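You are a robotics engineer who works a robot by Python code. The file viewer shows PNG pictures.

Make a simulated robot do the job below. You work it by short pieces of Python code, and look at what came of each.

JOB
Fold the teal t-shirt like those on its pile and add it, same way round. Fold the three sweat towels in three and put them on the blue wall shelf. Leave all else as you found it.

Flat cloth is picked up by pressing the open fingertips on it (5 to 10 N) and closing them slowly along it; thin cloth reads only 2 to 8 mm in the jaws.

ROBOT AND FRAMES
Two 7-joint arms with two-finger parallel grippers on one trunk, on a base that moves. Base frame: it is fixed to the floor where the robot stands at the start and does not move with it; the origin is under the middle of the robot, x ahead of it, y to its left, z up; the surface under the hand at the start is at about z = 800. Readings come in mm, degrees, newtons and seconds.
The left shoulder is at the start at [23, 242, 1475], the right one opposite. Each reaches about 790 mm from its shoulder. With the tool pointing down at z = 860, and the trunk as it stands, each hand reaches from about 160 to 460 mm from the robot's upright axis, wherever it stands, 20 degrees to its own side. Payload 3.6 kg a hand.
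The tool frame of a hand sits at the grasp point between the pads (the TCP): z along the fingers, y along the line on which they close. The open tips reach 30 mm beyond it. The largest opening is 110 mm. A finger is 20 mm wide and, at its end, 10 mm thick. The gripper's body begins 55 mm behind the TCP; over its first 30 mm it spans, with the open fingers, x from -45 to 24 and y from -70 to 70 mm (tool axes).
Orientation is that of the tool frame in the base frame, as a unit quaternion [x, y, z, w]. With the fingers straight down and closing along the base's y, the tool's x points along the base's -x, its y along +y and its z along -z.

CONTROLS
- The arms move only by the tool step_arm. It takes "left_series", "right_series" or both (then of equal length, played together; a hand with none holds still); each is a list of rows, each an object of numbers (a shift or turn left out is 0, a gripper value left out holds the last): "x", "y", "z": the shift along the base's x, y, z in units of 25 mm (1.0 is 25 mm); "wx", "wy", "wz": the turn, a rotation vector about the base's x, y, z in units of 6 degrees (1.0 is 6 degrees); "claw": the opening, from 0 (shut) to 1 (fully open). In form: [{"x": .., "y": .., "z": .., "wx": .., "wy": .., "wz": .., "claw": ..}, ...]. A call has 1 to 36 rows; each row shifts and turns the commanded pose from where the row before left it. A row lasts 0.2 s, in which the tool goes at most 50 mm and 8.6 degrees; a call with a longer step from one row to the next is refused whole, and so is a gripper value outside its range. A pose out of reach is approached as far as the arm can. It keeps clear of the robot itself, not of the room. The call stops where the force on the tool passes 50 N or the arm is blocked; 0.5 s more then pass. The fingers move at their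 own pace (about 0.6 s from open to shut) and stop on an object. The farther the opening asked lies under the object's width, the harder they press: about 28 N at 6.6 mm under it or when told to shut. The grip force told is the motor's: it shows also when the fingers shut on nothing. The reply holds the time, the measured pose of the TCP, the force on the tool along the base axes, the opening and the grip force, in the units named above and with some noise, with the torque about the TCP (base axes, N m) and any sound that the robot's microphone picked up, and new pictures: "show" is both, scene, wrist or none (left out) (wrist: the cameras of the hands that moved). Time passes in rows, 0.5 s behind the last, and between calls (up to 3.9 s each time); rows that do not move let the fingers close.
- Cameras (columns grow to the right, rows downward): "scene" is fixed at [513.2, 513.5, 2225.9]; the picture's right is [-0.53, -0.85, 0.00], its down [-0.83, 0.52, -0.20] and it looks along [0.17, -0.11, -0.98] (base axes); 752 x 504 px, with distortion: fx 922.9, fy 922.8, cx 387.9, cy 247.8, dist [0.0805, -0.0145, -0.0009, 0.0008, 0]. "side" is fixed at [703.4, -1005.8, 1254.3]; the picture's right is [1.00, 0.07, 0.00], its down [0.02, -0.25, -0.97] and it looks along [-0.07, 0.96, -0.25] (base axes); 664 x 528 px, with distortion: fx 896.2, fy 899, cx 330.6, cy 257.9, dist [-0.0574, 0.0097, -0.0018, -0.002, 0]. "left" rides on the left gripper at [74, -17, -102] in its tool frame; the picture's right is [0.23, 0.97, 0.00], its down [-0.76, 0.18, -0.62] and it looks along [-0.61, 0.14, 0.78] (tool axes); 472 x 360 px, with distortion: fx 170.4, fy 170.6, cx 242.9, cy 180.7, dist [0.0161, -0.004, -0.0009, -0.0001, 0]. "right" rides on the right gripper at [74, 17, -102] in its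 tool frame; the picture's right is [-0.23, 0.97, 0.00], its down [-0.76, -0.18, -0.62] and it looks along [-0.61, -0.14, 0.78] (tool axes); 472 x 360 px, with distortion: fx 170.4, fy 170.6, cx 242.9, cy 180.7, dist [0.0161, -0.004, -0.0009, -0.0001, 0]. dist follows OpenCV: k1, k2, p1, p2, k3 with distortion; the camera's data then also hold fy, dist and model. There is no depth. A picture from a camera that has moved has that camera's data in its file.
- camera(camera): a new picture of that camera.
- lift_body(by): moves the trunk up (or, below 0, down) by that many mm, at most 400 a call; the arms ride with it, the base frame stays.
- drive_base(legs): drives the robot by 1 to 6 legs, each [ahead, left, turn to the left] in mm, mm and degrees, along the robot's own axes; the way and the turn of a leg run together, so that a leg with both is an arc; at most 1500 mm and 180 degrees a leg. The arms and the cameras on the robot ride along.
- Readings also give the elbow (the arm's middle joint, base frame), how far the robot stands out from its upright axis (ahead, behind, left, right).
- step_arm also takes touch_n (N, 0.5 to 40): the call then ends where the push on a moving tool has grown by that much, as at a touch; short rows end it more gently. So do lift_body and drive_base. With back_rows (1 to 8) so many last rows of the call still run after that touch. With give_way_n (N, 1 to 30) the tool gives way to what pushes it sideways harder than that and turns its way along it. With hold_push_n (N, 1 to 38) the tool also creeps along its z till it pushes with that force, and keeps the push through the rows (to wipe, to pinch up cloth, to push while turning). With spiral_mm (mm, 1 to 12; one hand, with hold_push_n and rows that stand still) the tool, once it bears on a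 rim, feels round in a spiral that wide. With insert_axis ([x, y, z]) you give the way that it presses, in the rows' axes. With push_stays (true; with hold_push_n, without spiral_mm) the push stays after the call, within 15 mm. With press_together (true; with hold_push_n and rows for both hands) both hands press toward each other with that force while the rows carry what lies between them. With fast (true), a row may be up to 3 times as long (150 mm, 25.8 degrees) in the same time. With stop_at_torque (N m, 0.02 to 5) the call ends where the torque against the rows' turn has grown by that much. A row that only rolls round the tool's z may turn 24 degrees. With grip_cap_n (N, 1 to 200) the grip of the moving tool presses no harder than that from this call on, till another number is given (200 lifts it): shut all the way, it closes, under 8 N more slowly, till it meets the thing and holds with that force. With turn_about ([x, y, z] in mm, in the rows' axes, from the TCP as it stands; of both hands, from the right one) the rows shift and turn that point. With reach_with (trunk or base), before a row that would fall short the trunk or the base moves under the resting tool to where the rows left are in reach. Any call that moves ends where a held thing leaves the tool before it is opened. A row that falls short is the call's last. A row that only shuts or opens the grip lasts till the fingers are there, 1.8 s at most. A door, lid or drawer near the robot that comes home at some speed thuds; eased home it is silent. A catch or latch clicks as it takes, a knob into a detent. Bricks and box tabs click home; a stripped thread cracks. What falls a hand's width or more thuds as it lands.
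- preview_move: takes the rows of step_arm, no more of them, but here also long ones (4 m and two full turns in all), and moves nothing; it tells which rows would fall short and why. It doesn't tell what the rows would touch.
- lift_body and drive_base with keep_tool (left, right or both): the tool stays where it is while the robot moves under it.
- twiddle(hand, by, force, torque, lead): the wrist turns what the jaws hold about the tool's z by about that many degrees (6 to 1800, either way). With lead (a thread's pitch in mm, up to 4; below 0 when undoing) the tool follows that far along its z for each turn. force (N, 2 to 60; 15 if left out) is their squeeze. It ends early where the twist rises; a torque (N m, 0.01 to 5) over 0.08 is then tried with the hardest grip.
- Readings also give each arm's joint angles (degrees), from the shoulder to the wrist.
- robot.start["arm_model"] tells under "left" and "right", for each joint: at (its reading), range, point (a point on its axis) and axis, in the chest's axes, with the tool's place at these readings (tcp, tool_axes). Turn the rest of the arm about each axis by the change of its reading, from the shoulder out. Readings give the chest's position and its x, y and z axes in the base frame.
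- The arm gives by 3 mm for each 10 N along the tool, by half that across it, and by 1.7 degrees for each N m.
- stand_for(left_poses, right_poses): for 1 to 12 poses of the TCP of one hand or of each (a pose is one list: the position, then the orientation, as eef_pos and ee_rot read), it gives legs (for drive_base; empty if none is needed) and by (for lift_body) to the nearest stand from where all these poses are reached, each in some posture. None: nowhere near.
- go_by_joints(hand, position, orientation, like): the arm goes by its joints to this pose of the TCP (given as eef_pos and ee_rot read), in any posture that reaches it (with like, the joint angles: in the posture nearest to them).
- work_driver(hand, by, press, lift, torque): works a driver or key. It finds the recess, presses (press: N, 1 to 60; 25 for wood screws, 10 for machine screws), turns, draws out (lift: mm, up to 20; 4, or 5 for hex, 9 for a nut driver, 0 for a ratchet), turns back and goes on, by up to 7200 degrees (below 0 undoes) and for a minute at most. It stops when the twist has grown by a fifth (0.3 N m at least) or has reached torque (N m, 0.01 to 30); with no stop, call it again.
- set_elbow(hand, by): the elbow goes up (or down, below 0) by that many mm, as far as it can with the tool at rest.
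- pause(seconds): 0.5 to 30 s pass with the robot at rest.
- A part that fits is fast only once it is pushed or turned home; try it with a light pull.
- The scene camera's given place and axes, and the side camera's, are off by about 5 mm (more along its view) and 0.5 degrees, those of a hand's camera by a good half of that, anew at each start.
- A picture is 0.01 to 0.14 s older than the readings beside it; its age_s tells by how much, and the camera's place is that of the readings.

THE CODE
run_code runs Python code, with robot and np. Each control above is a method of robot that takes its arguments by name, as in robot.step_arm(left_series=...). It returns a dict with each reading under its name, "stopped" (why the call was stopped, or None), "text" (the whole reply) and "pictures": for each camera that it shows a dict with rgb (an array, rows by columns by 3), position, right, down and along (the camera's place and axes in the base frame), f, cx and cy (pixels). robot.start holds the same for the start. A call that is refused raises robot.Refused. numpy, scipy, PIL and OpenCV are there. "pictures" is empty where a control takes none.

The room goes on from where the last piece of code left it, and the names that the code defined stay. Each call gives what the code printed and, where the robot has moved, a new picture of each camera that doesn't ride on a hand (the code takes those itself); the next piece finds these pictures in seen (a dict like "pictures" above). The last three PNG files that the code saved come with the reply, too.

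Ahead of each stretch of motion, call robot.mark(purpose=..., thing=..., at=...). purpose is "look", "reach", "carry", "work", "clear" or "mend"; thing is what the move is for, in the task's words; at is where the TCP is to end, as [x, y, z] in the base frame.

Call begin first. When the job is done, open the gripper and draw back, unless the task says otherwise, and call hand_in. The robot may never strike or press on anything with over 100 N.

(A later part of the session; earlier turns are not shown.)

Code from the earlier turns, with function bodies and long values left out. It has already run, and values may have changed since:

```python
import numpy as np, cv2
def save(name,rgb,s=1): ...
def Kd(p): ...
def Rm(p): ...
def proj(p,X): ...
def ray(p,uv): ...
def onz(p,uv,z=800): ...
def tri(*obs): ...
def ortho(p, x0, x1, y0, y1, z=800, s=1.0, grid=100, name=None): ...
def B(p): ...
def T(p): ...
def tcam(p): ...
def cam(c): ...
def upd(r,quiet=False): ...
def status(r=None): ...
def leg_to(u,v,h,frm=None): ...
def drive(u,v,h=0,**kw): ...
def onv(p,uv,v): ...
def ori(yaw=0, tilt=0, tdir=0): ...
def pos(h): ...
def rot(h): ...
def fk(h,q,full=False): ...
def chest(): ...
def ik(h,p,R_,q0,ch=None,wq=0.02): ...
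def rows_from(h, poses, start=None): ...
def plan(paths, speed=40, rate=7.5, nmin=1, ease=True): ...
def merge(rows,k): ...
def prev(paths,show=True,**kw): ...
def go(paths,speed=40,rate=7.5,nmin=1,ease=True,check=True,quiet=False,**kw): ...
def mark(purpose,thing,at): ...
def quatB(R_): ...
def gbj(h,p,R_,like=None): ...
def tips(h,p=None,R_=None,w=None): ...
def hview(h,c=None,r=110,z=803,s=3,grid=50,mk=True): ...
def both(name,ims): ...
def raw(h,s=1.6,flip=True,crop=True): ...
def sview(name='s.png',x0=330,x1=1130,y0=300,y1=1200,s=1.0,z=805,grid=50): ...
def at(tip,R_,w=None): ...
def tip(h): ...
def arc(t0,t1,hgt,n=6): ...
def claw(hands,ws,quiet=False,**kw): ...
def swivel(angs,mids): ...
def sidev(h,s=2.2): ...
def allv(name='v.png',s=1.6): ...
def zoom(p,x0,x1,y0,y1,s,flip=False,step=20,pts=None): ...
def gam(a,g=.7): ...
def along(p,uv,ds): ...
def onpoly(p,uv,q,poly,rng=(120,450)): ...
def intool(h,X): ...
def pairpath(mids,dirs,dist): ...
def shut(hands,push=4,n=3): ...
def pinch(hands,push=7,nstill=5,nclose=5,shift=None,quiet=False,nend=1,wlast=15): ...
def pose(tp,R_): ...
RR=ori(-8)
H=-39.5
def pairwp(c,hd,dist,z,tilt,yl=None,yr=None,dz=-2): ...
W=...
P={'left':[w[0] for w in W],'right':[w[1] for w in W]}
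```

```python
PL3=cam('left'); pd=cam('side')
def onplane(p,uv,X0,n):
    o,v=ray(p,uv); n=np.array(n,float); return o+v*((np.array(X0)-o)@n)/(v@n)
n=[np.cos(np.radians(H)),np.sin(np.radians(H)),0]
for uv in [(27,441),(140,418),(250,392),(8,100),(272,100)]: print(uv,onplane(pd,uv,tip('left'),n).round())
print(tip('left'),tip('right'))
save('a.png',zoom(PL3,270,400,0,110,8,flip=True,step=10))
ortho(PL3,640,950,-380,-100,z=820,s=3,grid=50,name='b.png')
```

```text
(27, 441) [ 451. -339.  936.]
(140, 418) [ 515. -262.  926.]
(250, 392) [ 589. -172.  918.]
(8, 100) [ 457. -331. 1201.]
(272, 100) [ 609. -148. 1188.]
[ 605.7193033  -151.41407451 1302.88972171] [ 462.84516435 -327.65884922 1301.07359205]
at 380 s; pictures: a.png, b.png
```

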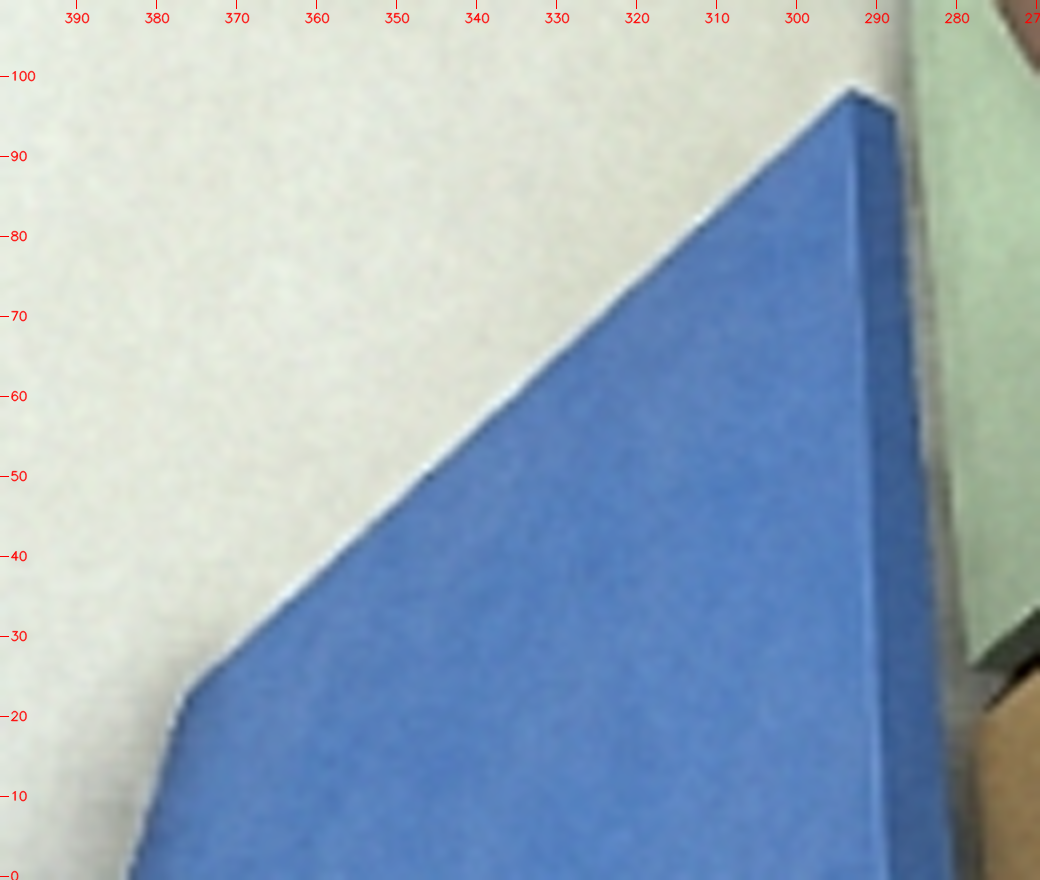

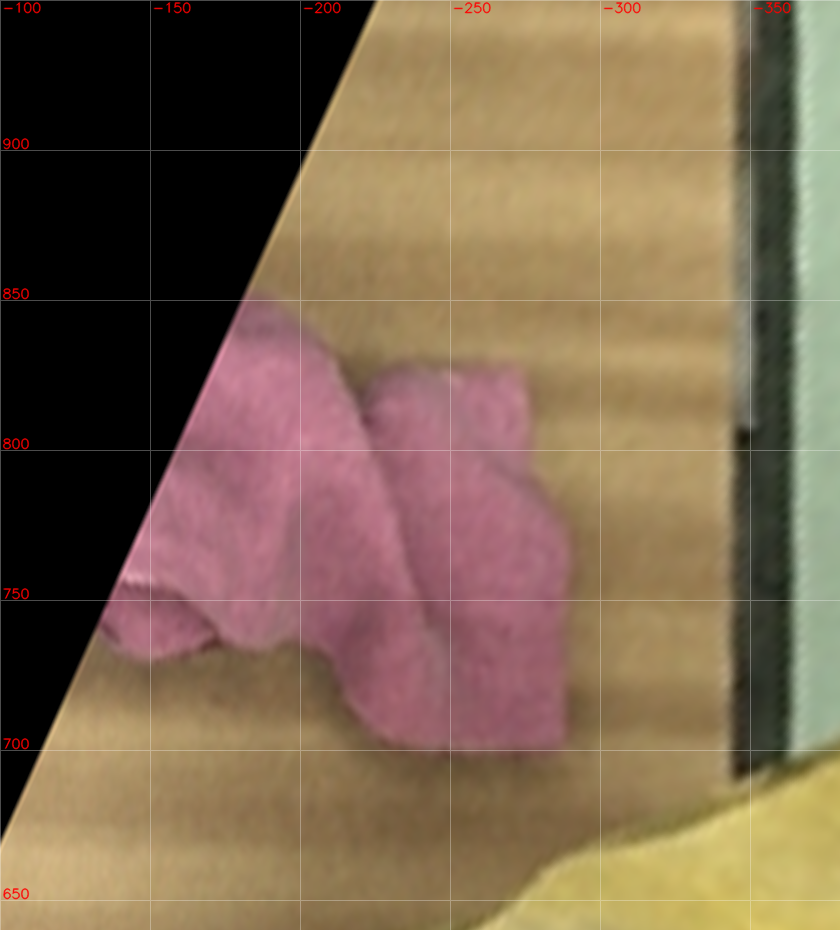

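```python
for z in (1136,1140): print(z,onz(PL3,(293,98.3),z).round(),onz(PL3,(376.5,22.5),z).round())
print(tri((PL3,(293,98.3)),(pd,(530.5,204))))
mark('carry','yellow sweat towel',(750,657,1257))
drive(140,545,0)
P={'left':[at((680,657,1285),ori(-90,36,0)),at((765,657,1228),ori(-90,32,0))],'right':[at((680,433,1283),ori(90,36,0)),at((765,433,1226),ori(90,32,0))]}
go(P,speed=30)
upd(robot.pause(seconds=0.8),True)
both('a.png',[zoom(cam('side'),380,560,0,360,2.5),zoom(cam('scene'),200,440,110,350,3.5)])
```

```text
1136 [ 838. -340. 1136.] [1143. -344. 1136.]
1140 [ 834. -335. 1140.] [1134. -339. 1140.]
(array([ 831. , -334.2, 1139.5]), [2.4, 2.4])
t=384.5 stop=None 
 left: p=[ 536.6  655.4 1326.4] z=[ 0.64  0.   -0.77] y=[0.77 0.01 0.64] F=[-0.3 -2.7  0.6] w=3.2 g=27.8 elb=[ 389.  941. 1453.] q=[129, 37, -89, 127, 122, -110, 35]
 right: p=[ 539.3  428.7 1324.7] z=[ 0.64 -0.   -0.77] y=[-0.77 -0.01 -0.64] F=[-0.4  2.8 -1.6] w=3.0 g=28.0 elb=[ 412.  141. 1438.] q=[124, 34, -84, 126, 123, -117, 40]
 base u,v,h=131,534,0.2 chest=[ 155.  533. 1299.] cz=[0.07 0.   1.  ] travel=[-413.0, 350.0] out=[440.0, 290.0, 470.0, 450.0]
t=386.9 stop=None 
 left: p=[ 748.9  656.  1254.8] z=[ 0.53 -0.   -0.85] y=[ 0.85 -0.    0.53] F=[-0.4 -1.5  0.8] w=3.2 g=27.9 elb=[ 464.  872. 1360.] q=[105, 23, -86, 78, 103, -98, -5]
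 right: p=[ 748.5  432.2 1251.9] z=[ 0.54  0.01 -0.84] y=[-0.84 -0.   -0.54] F=[-0.   1.3 -1.2] w=3.0 g=28.0 elb=[ 476.  208. 1341.] q=[101, 21, -80, 78, 99, -104, -2]
 base u,v,h=131,534,0.2 chest=[ 155.  533. 1299.] cz=[0.07 0.   1.  ] travel=[-413.0, 350.0] out=[640.0, 290.0, 410.0, 400.0]
at 388 s; pictures: scene, side, a.png
```

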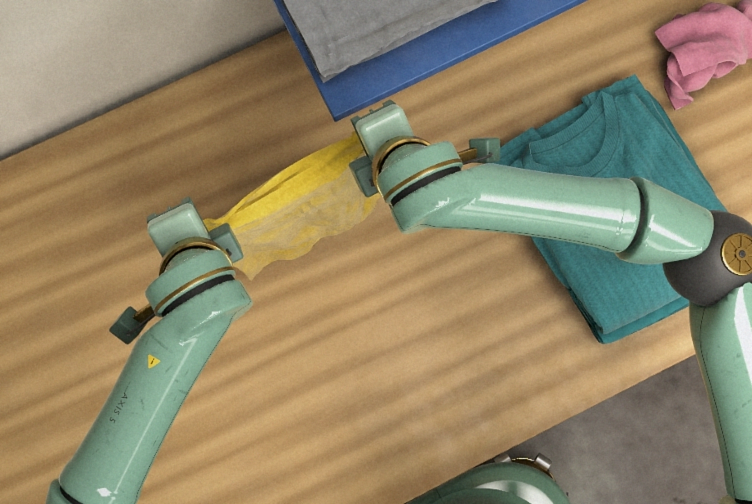

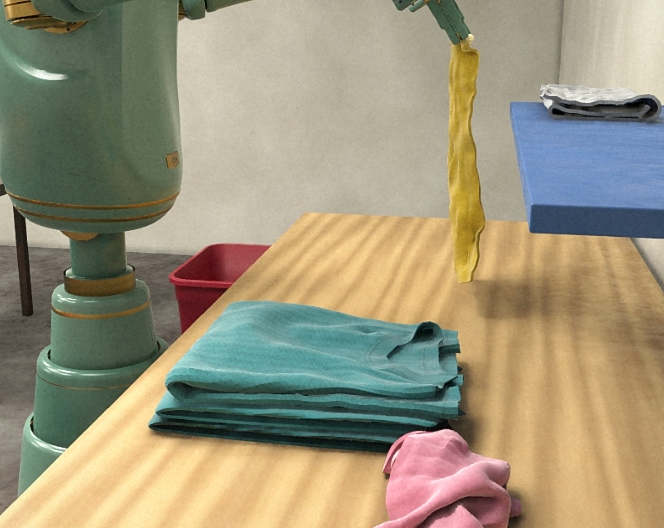

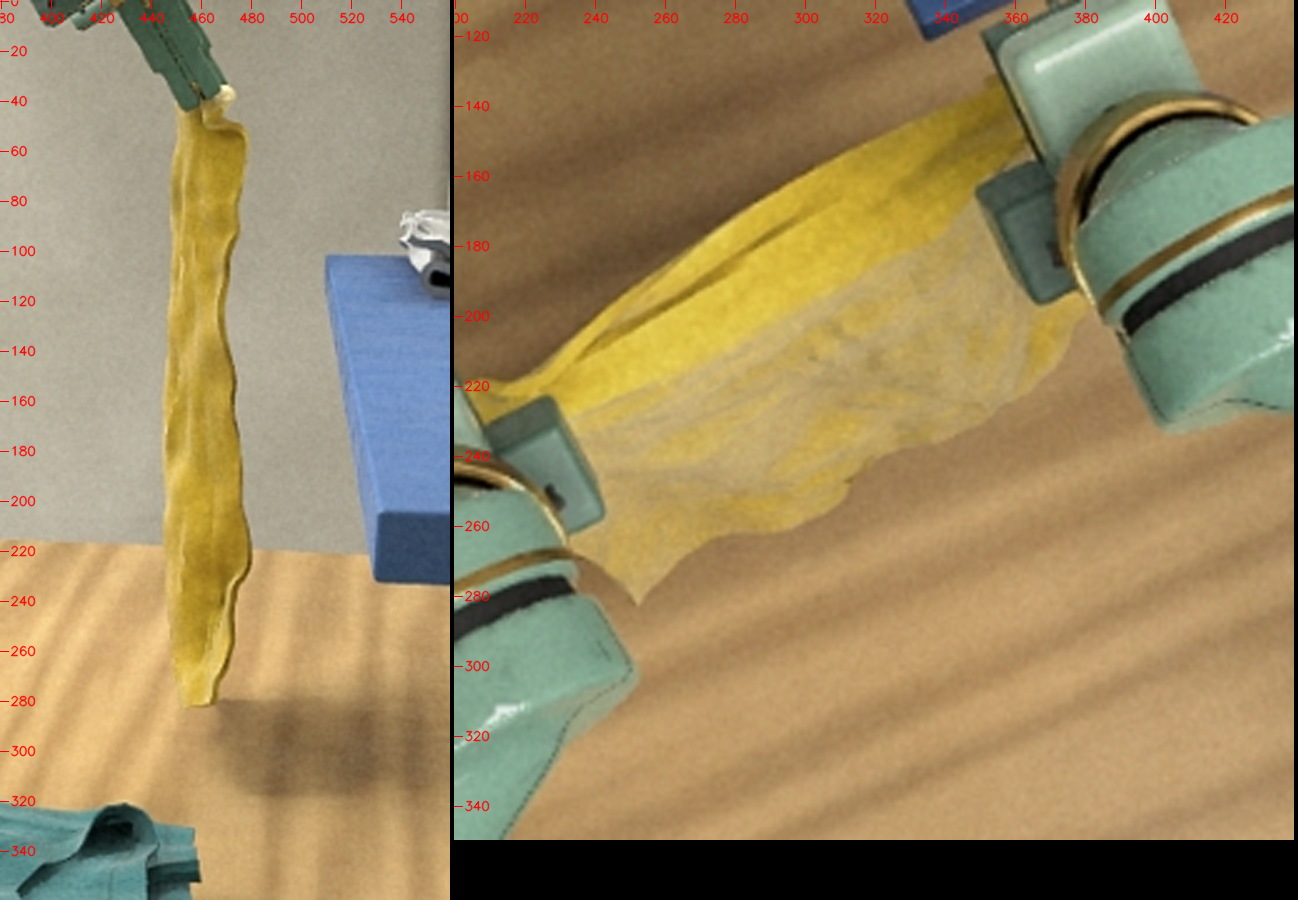

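```python
pl=[(748,1178,30),(682,1160,25),(600,1095,17),(512,1003,8),(430,903,0)]
P={'left':[at((u,657,z),ori(-90,t,0)) for u,z,t in pl],'right':[at((u,433,z-3),ori(90,t,0)) for u,z,t in pl]}
mark('work','yellow sweat towel',(430,657,933))
go(P,speed=28)
sview('a.png',x0=350,x1=780,y0=330,y1=750,s=2.2)
both('b.png',[sidev('left'),sidev('right')])
save('c.png',zoom(cam('side'),200,460,170,340,5))
```

```text
t=392.4 stop=None 
 left: p=[429.5 657.2 932.4] z=[-0.  0. -1.] y=[ 1.  0. -0.] F=[-0.1 -1.   0.6] w=3.2 g=27.7 elb=[ 427.  933. 1207.] q=[76, 35, -108, 124, 88, -91, 32]
 right: p=[429.8 433.8 930.5] z=[-0. -0. -1.] y=[-1.  0.  0.] F=[0.3 1.  0.1] w=3.0 g=27.8 elb=[ 430.  151. 1181.] q=[70, 32, -102, 122, 89, -97, 35]
 base u,v,h=131,534,0.2 chest=[ 155.  533. 1300.] cz=[0.07 0.   1.  ] travel=[-413.0, 350.0] out=[380.0, 290.0, 470.0, 450.0]
at 393 s; pictures: scene, side, a.png, b.png, c.png
```

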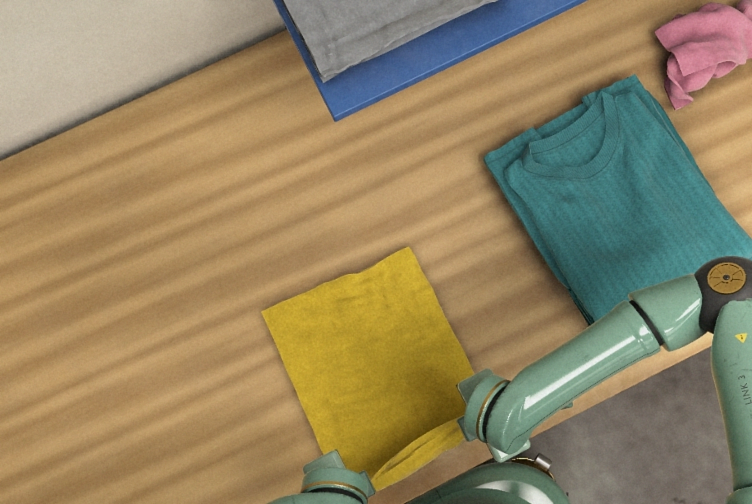

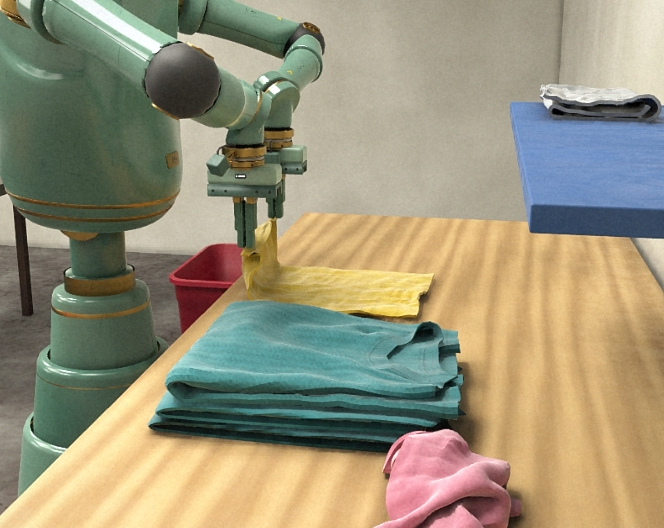

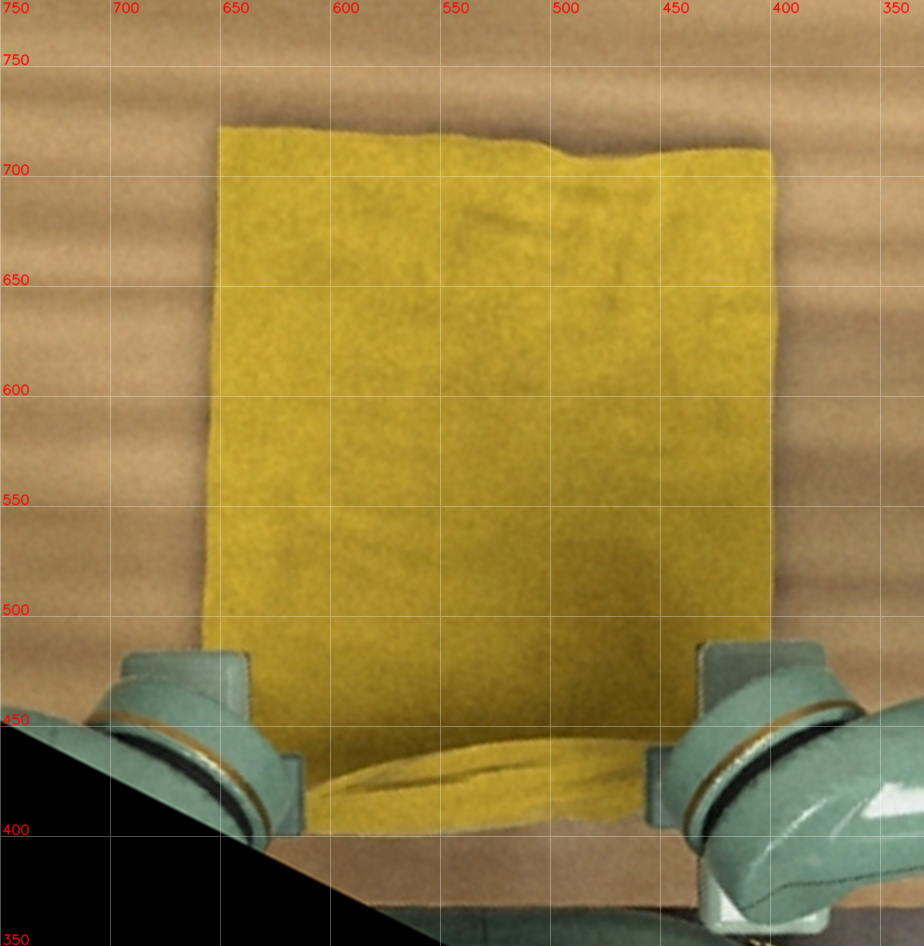

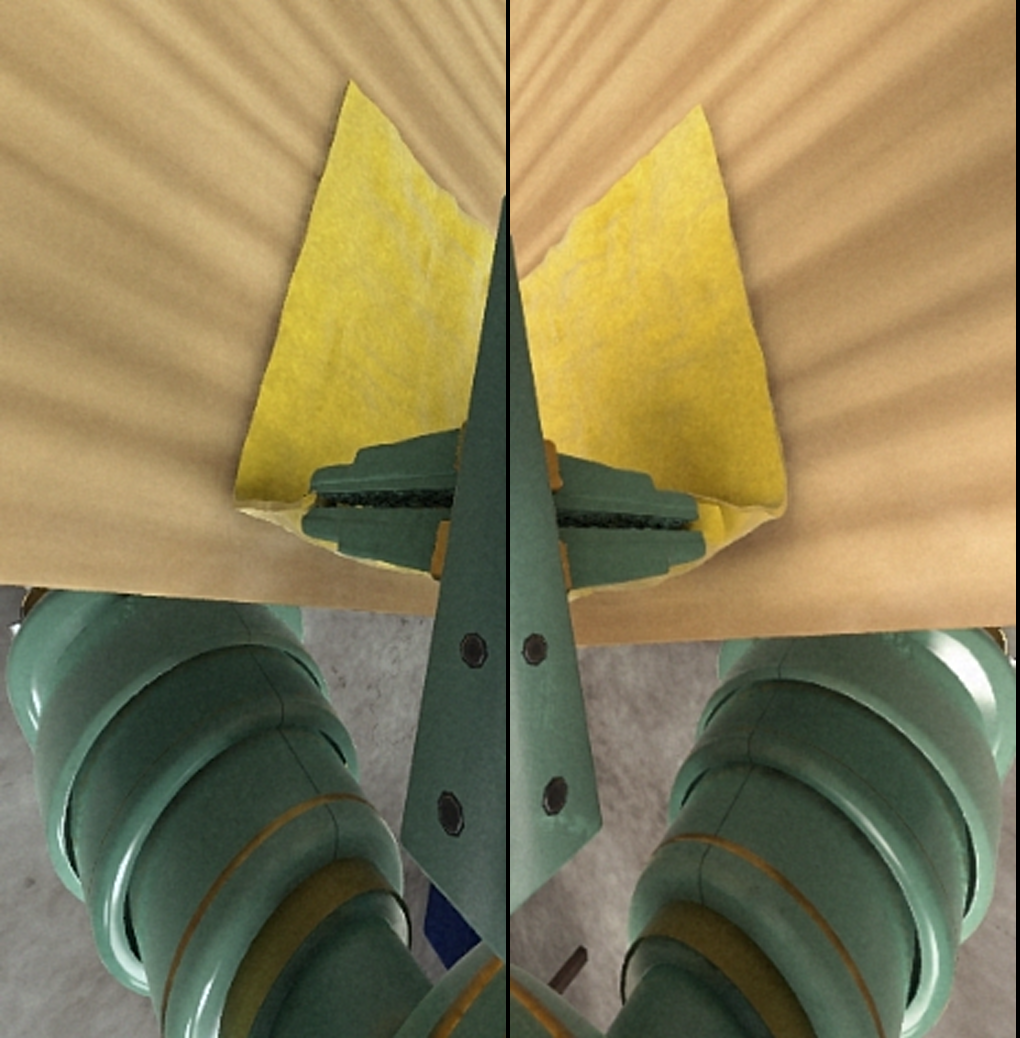

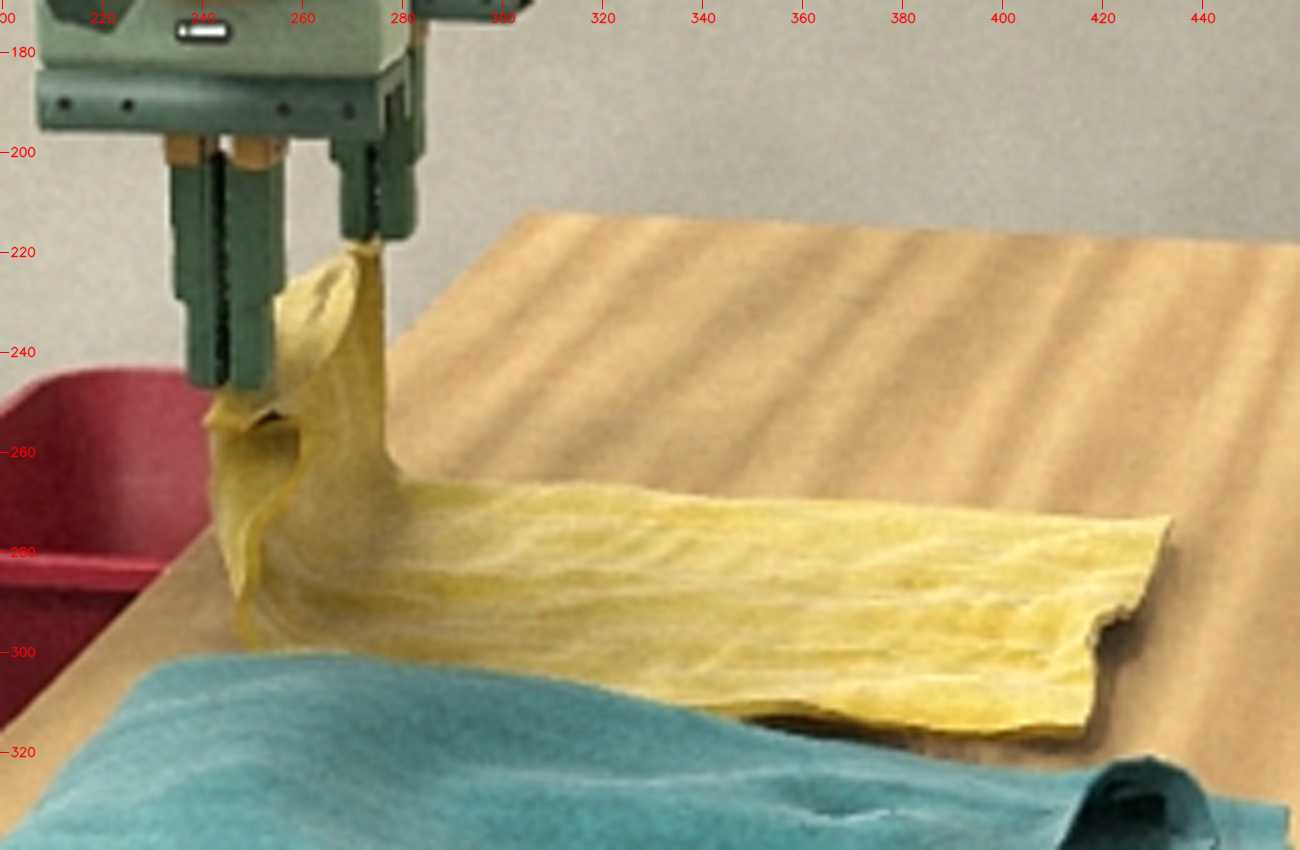

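```python
pl=[(470,657,903,0),(522,656,875,8),(551,655,846,15),(545,655,823,20)]
P={'left':[at((u,v,z),ori(-91,t,180)) for (u,v,z,t) in pl],'right':[at((u-d,v-224,z-3),ori(89,t,180)) for d,(u,v,z,t) in zip([4,9,12,12],pl)]}
mark('work','yellow sweat towel',(555,655,851))
go(P,speed=18)
sview('a.png',x0=350,x1=780,y0=330,y1=750,s=2.2)
both('b.png',[sidev('left',3)[200:1200],sidev('right',3)[200:1200]])
save('c.png',zoom(cam('side'),220,460,220,340,5))
```

```text
t=395.2 stop=None 
 left: p=[555.1 654.5 851.8] z=[-0.34  0.   -0.94] y=[ 0.94 -0.02 -0.34] F=[ 0.8 -0.9  0.4] w=3.0 g=28.0 elb=[ 446.  846. 1162.] q=[68, 18, -100, 66, 117, -92, -15]
 right: p=[543.  431.1 848.5] z=[-0.34 -0.   -0.94] y=[-0.94  0.01  0.34] F=[0.4 1.1 0.9] w=3.0 g=28.0 elb=[ 441.  225. 1145.] q=[64, 18, -94, 69, 113, -96, -8]
 base u,v,h=131,534,0.2 chest=[ 155.  533. 1300.] cz=[0.07 0.   1.  ] travel=[-413.0, 350.0] out=[540.0, 290.0, 380.0, 380.0]
at 395 s; pictures: scene, side, a.png, b.png, c.png
```

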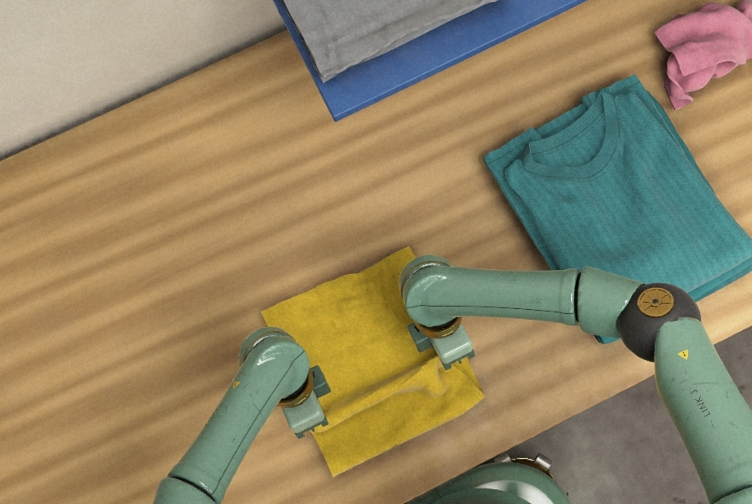

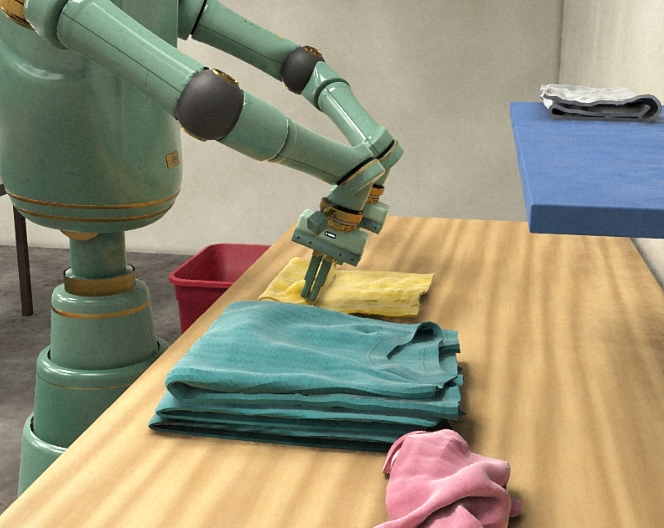

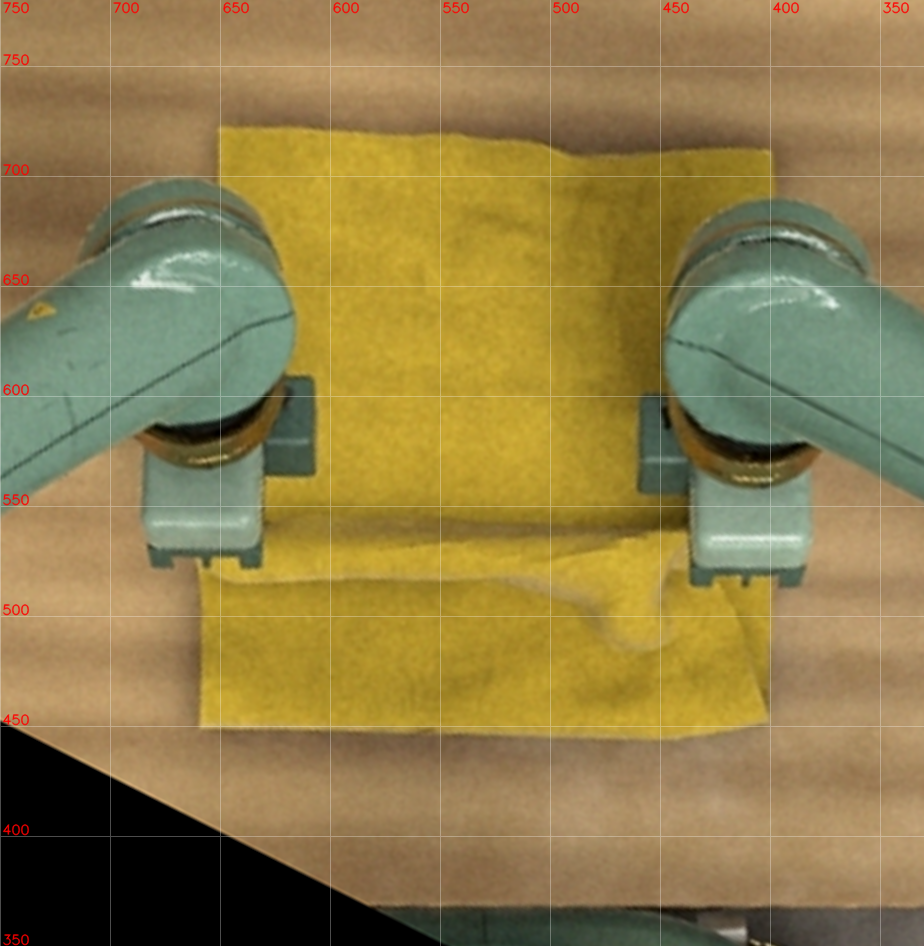

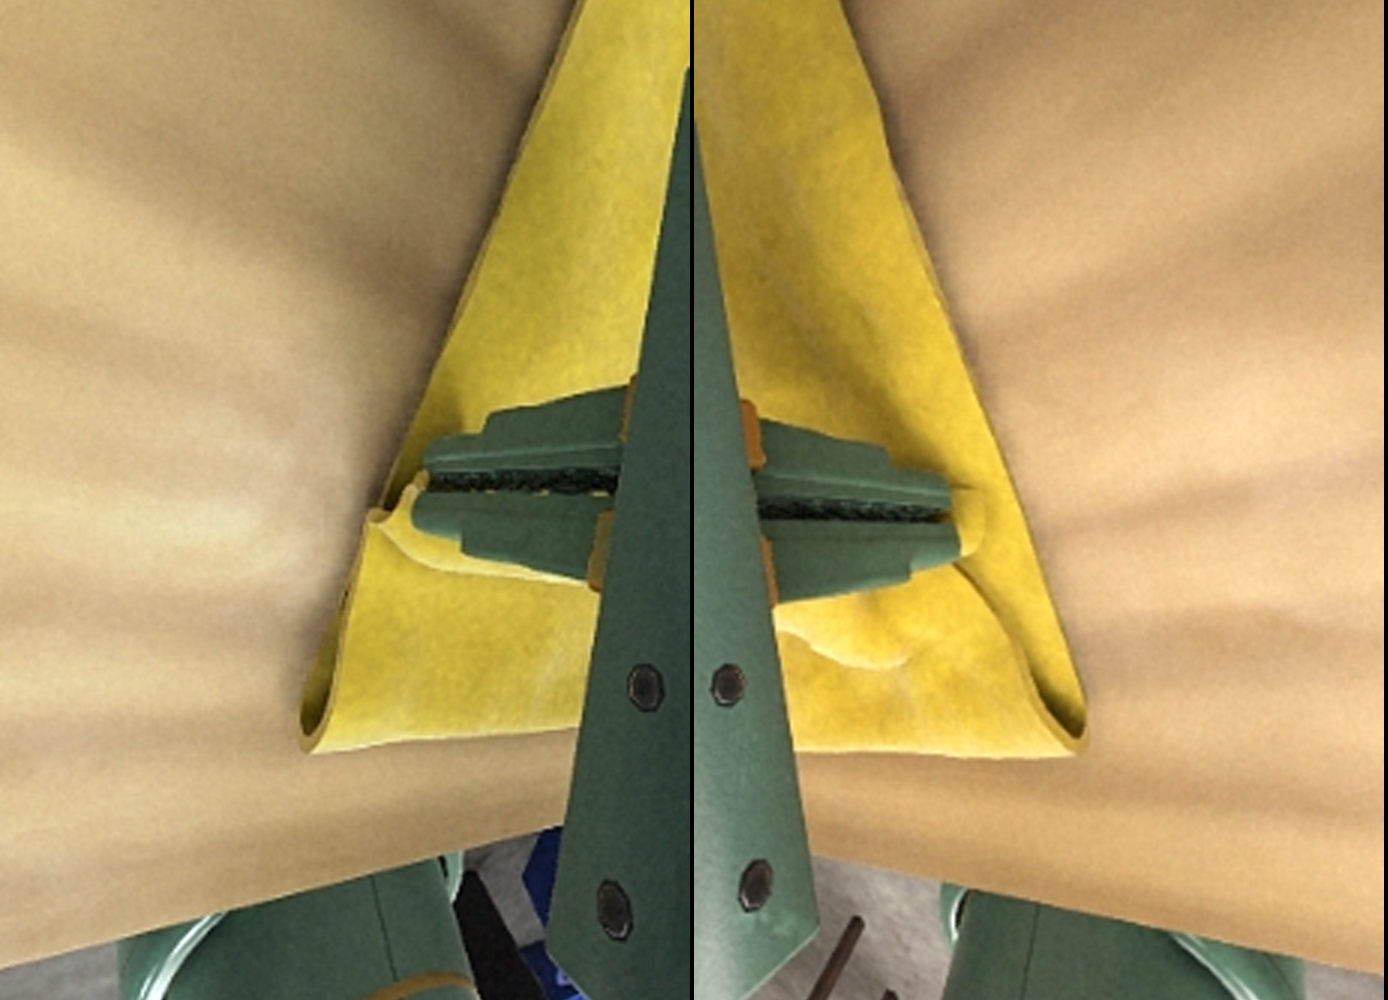

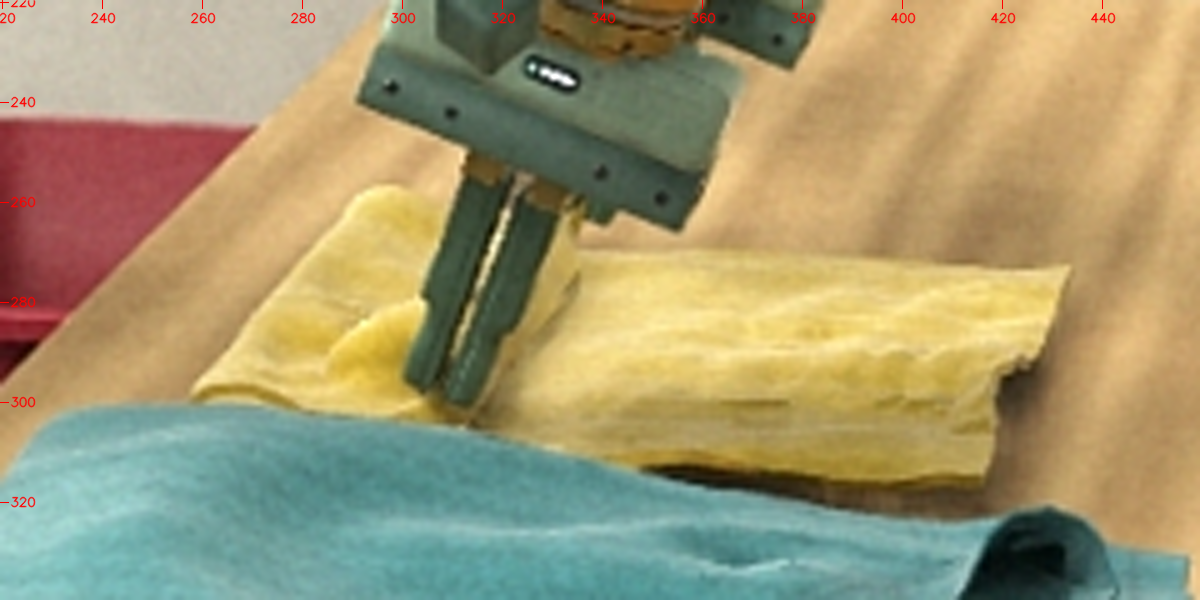

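```python
RL2=ori(-91,20,180); RR2=ori(89,20,180)
mark('clear','yellow sweat towel',(580,654,855))
go({'left':[at((543,654,823),RL2,16),at((553,654,823),RL2,30),at((575,654,826),RL2,34)],'right':[at((527,430,820),RR2,16),at((537,428,820),RR2,30),at((560,426,823),RR2,34)]},speed=10,nmin=6,quiet=True)
mark('reach','yellow sweat towel far corners',(718,643,930))
RL=ori(-92,0,0); RR=ori(88,0,0)
P={'left':[at((630,650,875),ori(-92,8,180),38),at((712,643,905),RL,43)],'right':[at((620,424,875),ori(88,8,180),38),at((704,422,905),RR,43)]}
go(P,speed=35)
sview('a.png',x0=350,x1=780,y0=330,y1=750,s=2.2)
both('b.png',[hview('left',c=(680,630),r=80,s=4,z=805),hview('right',c=(680,430),r=80,s=4,z=805)])
save('c.png',zoom(cam('side'),220,460,220,340,5))
```

```text
t=398.7 stop=None 
 left: p=[712.6 643.2 936. ] z=[-0.01  0.   -1.  ] y=[ 1.   -0.04 -0.01] F=[0.2 0.2 0.5] w=42.4 g=0.1 elb=[ 472.  782. 1206.] q=[77, 6, -92, 41, 108, -90, -30]
 right: p=[704.5 422.  935.3] z=[ 0. -0. -1.] y=[-1.    0.03 -0.  ] F=[ 0.  -0.1 -0.1] w=42.9 g=0.1 elb=[ 471.  265. 1196.] q=[74, 10, -87, 49, 103, -93, -20]
 base u,v,h=131,534,0.2 chest=[ 156.  533. 1300.] cz=[0.07 0.   1.  ] travel=[-413.0, 350.0] out=[640.0, 290.0, 310.0, 340.0]
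at 399 s; pictures: scene, side, a.png, b.png, c.png
```

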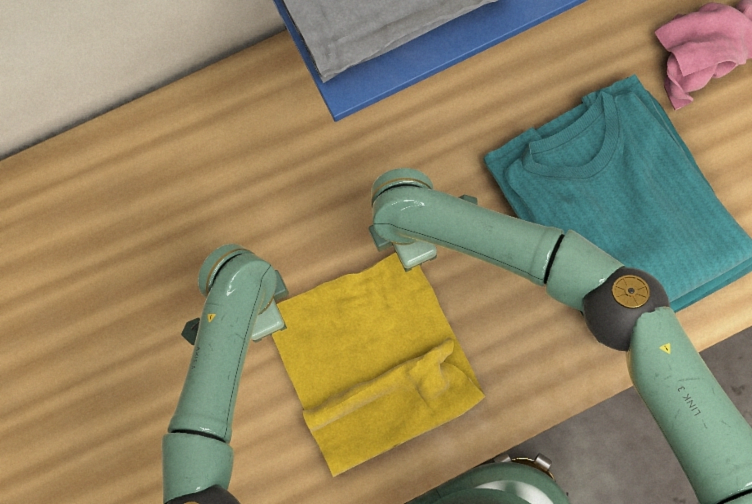

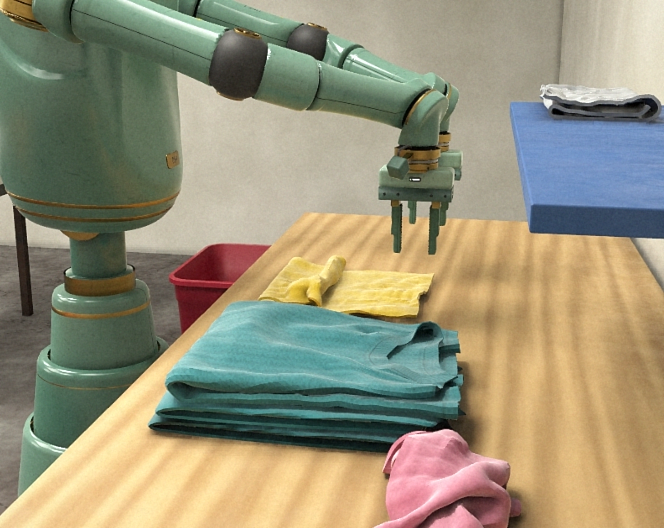

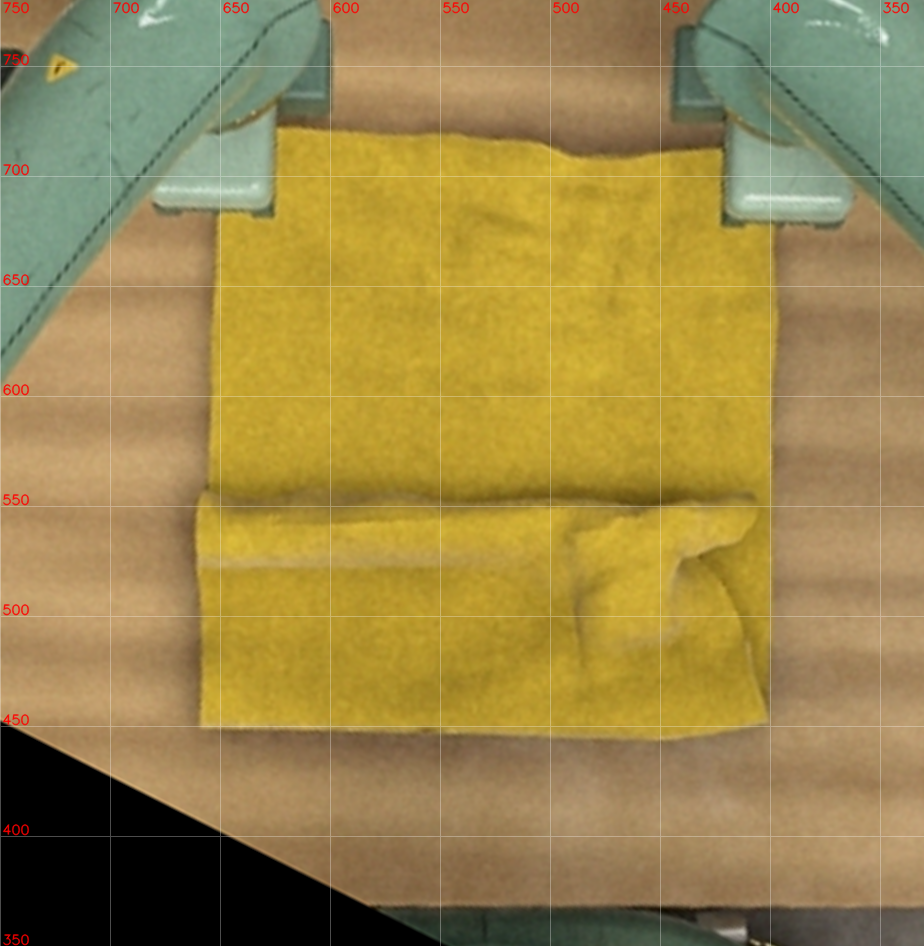

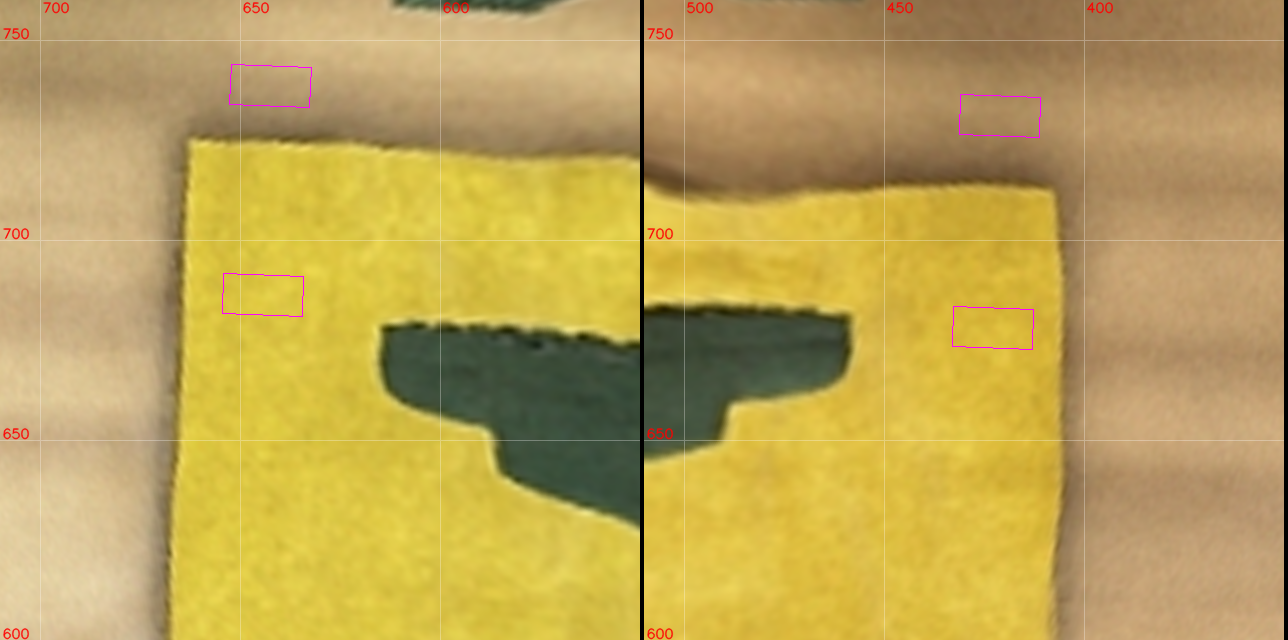

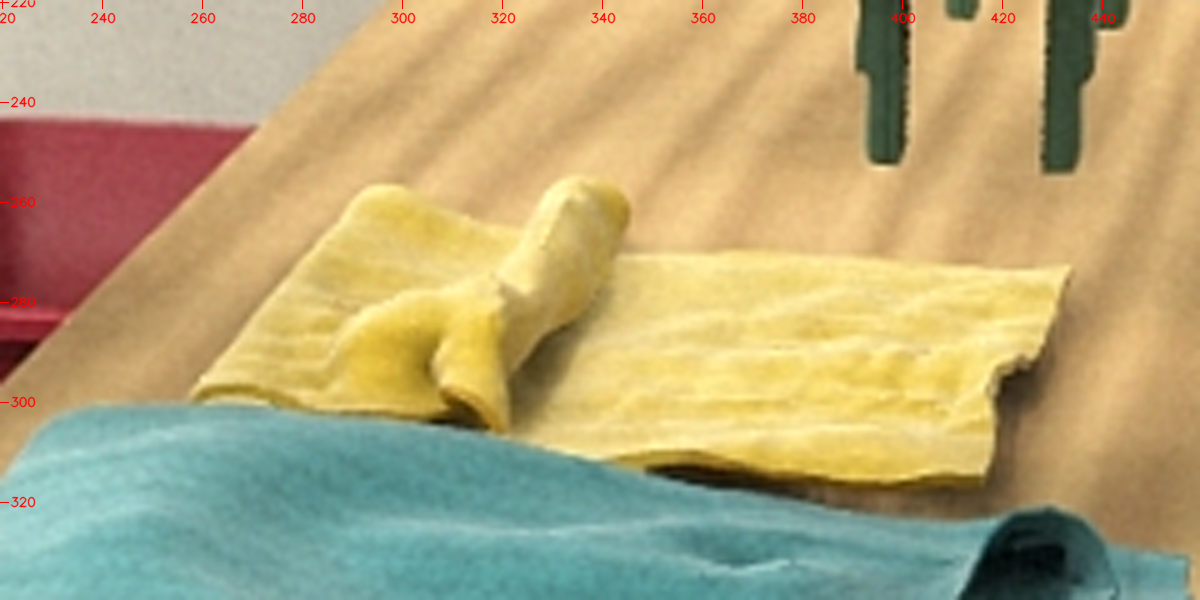

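```python
mark('mend','yellow sweat towel, rucked flap',(721,648,835))
upd(robot.lift_body(by=-80),True)
RL=ori(-92,2,180); RR=ori(89,2,180)
go({'left':[at((721,649,812),RL,33)],'right':[at((710,421,809),RR,33)]},speed=10,nmin=3,quiet=True)
r=pinch(['left','right'],push=6,nstill=4,nclose=4,wlast=14,nend=2,shift={'left':[-6,0,0],'right':[-6,0,0]})
both('b.png',[zoom(cam('left'),200,280,110,180,9,flip=True),zoom(cam('right'),200,280,110,180,9,flip=True)])
sview('a.png',x0=350,x1=780,y0=330,y1=750,s=2.2)
```

```text
t=404.0 stop=None 
 left: p=[715.8 649.  836.1] z=[-0.03 -0.   -1.  ] y=[ 1.   -0.04 -0.03] F=[ 2.  -0.1  6.3] w=6.2 g=12.8 elb=[ 470.  788. 1072.] q=[67, 7, -63, 46, 87, -103, -26]
 right: p=[705.4 421.5 833.2] z=[-0.03  0.   -1.  ] y=[-1.    0.02  0.03] F=[2.2 0.2 6.7] w=6.2 g=11.4 elb=[ 470.  267. 1066.] q=[66, 10, -65, 52, 89, -104, -19]
 base u,v,h=131,534,0.2 chest=[ 175.  533. 1219.] cz=[0.12 0.   0.99] travel=[-333.0, 430.0] out=[650.0, 290.0, 330.0, 340.0]
at 404 s; pictures: scene, side, b.png, a.png
```

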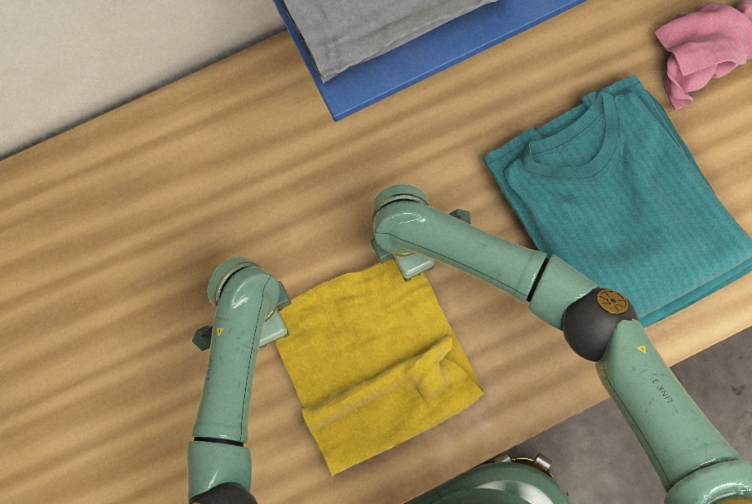

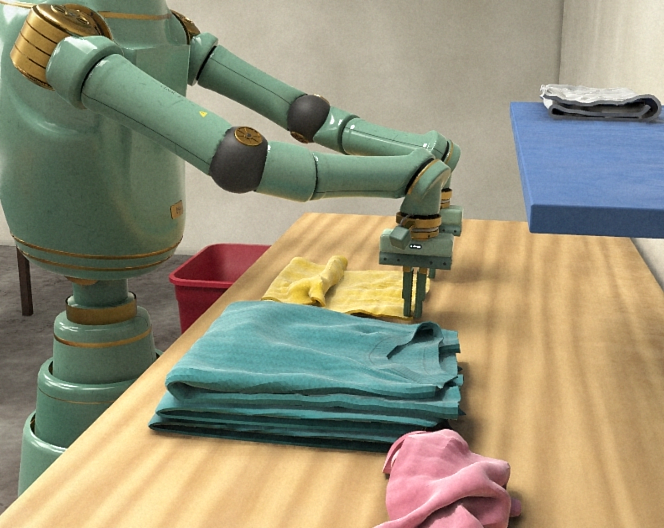

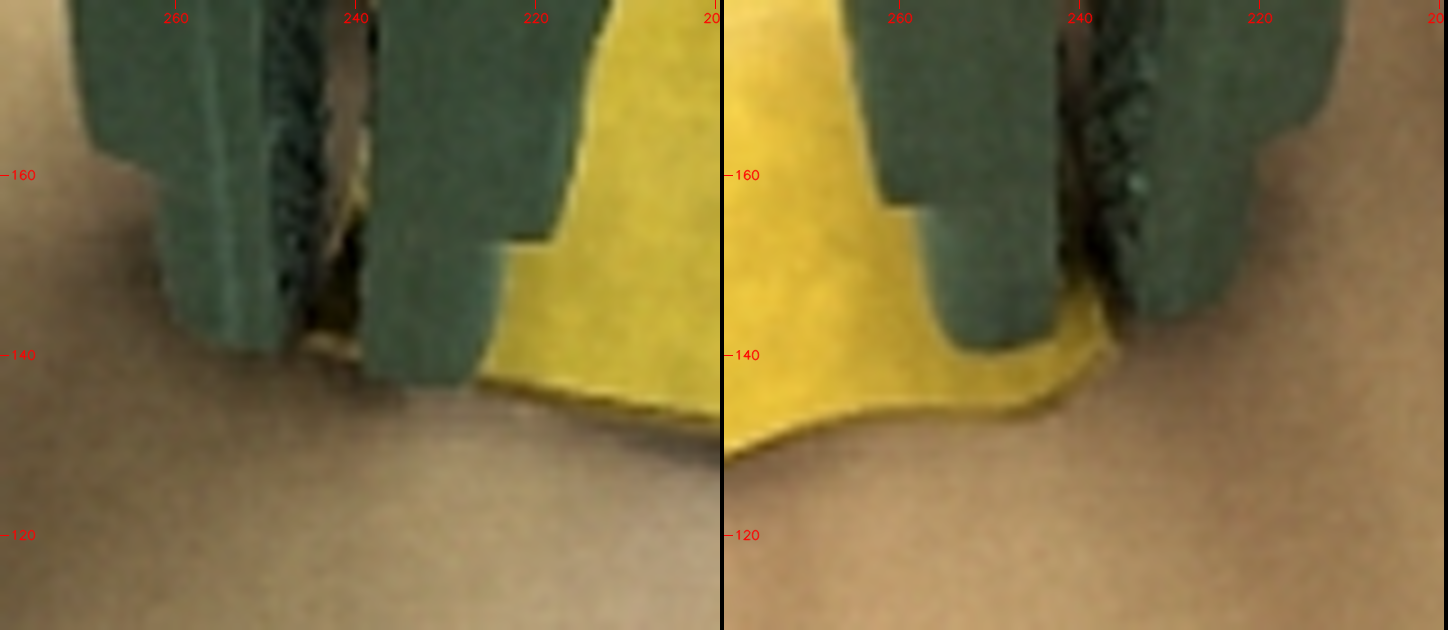

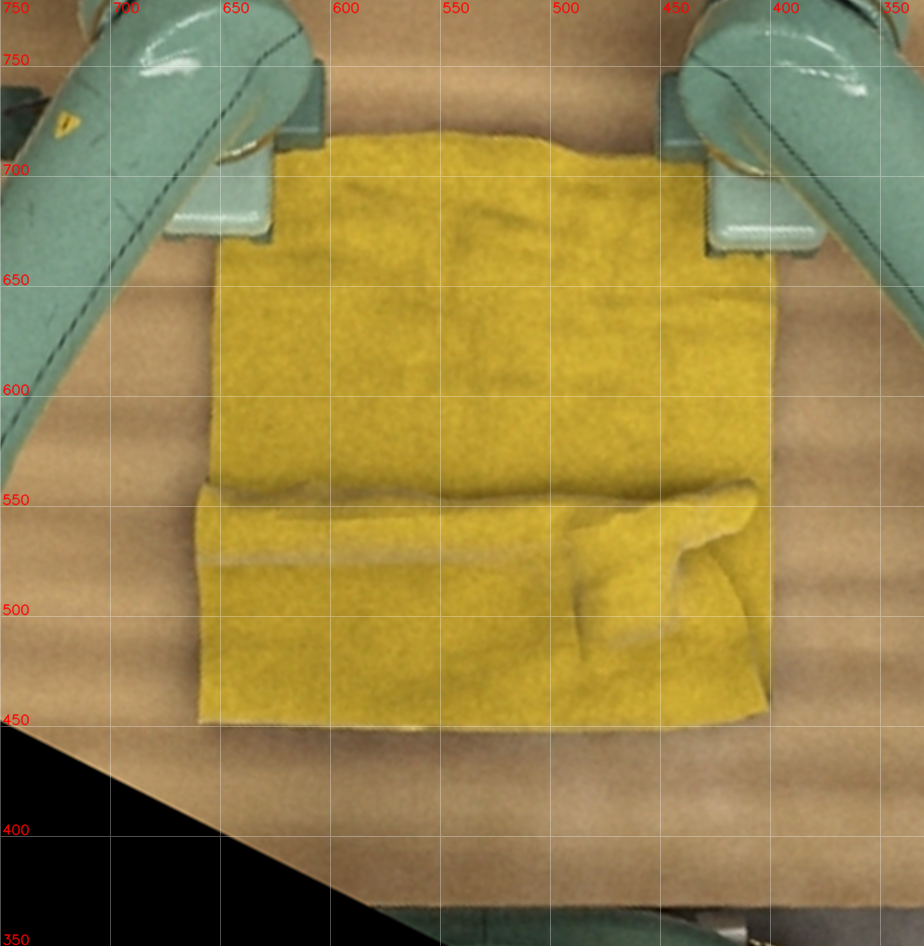

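```python
go({'left':[at((712,649,830),ori(-92,0,0)),at((705,649,900),ori(-91,6,0))],'right':[at((702,421,827),ori(89,0,0)),at((700,421,897),ori(90,6,0))]},speed=18)
both('b.png',[zoom(cam('left'),170,290,80,180,6,flip=True),zoom(cam('right'),190,310,80,180,6,flip=True)])
save('c.png',zoom(cam('side'),240,480,200,340,5))
```

```text
t=405.9 stop=None 
 left: p=[701.3 648.8 926.6] z=[ 0.1   0.01 -0.99] y=[ 0.99 -0.02  0.1 ] F=[0.1 0.1 0.4] w=2.7 g=27.6 elb=[ 470.  843. 1088.] q=[70, 17, -63, 74, 94, -117, -5]
 right: p=[696.4 420.4 924.2] z=[ 0.1  -0.   -0.99] y=[-0.99 -0.   -0.1 ] F=[-0.2 -0.1 -0.2] w=2.4 g=28.1 elb=[ 472.  217. 1089.] q=[70, 19, -65, 76, 95, -115, -2]
 base u,v,h=131,534,0.2 chest=[ 175.  533. 1219.] cz=[0.12 0.   0.99] travel=[-333.0, 430.0] out=[620.0, 290.0, 390.0, 390.0]
at 406 s; pictures: scene, side, b.png, c.png
```

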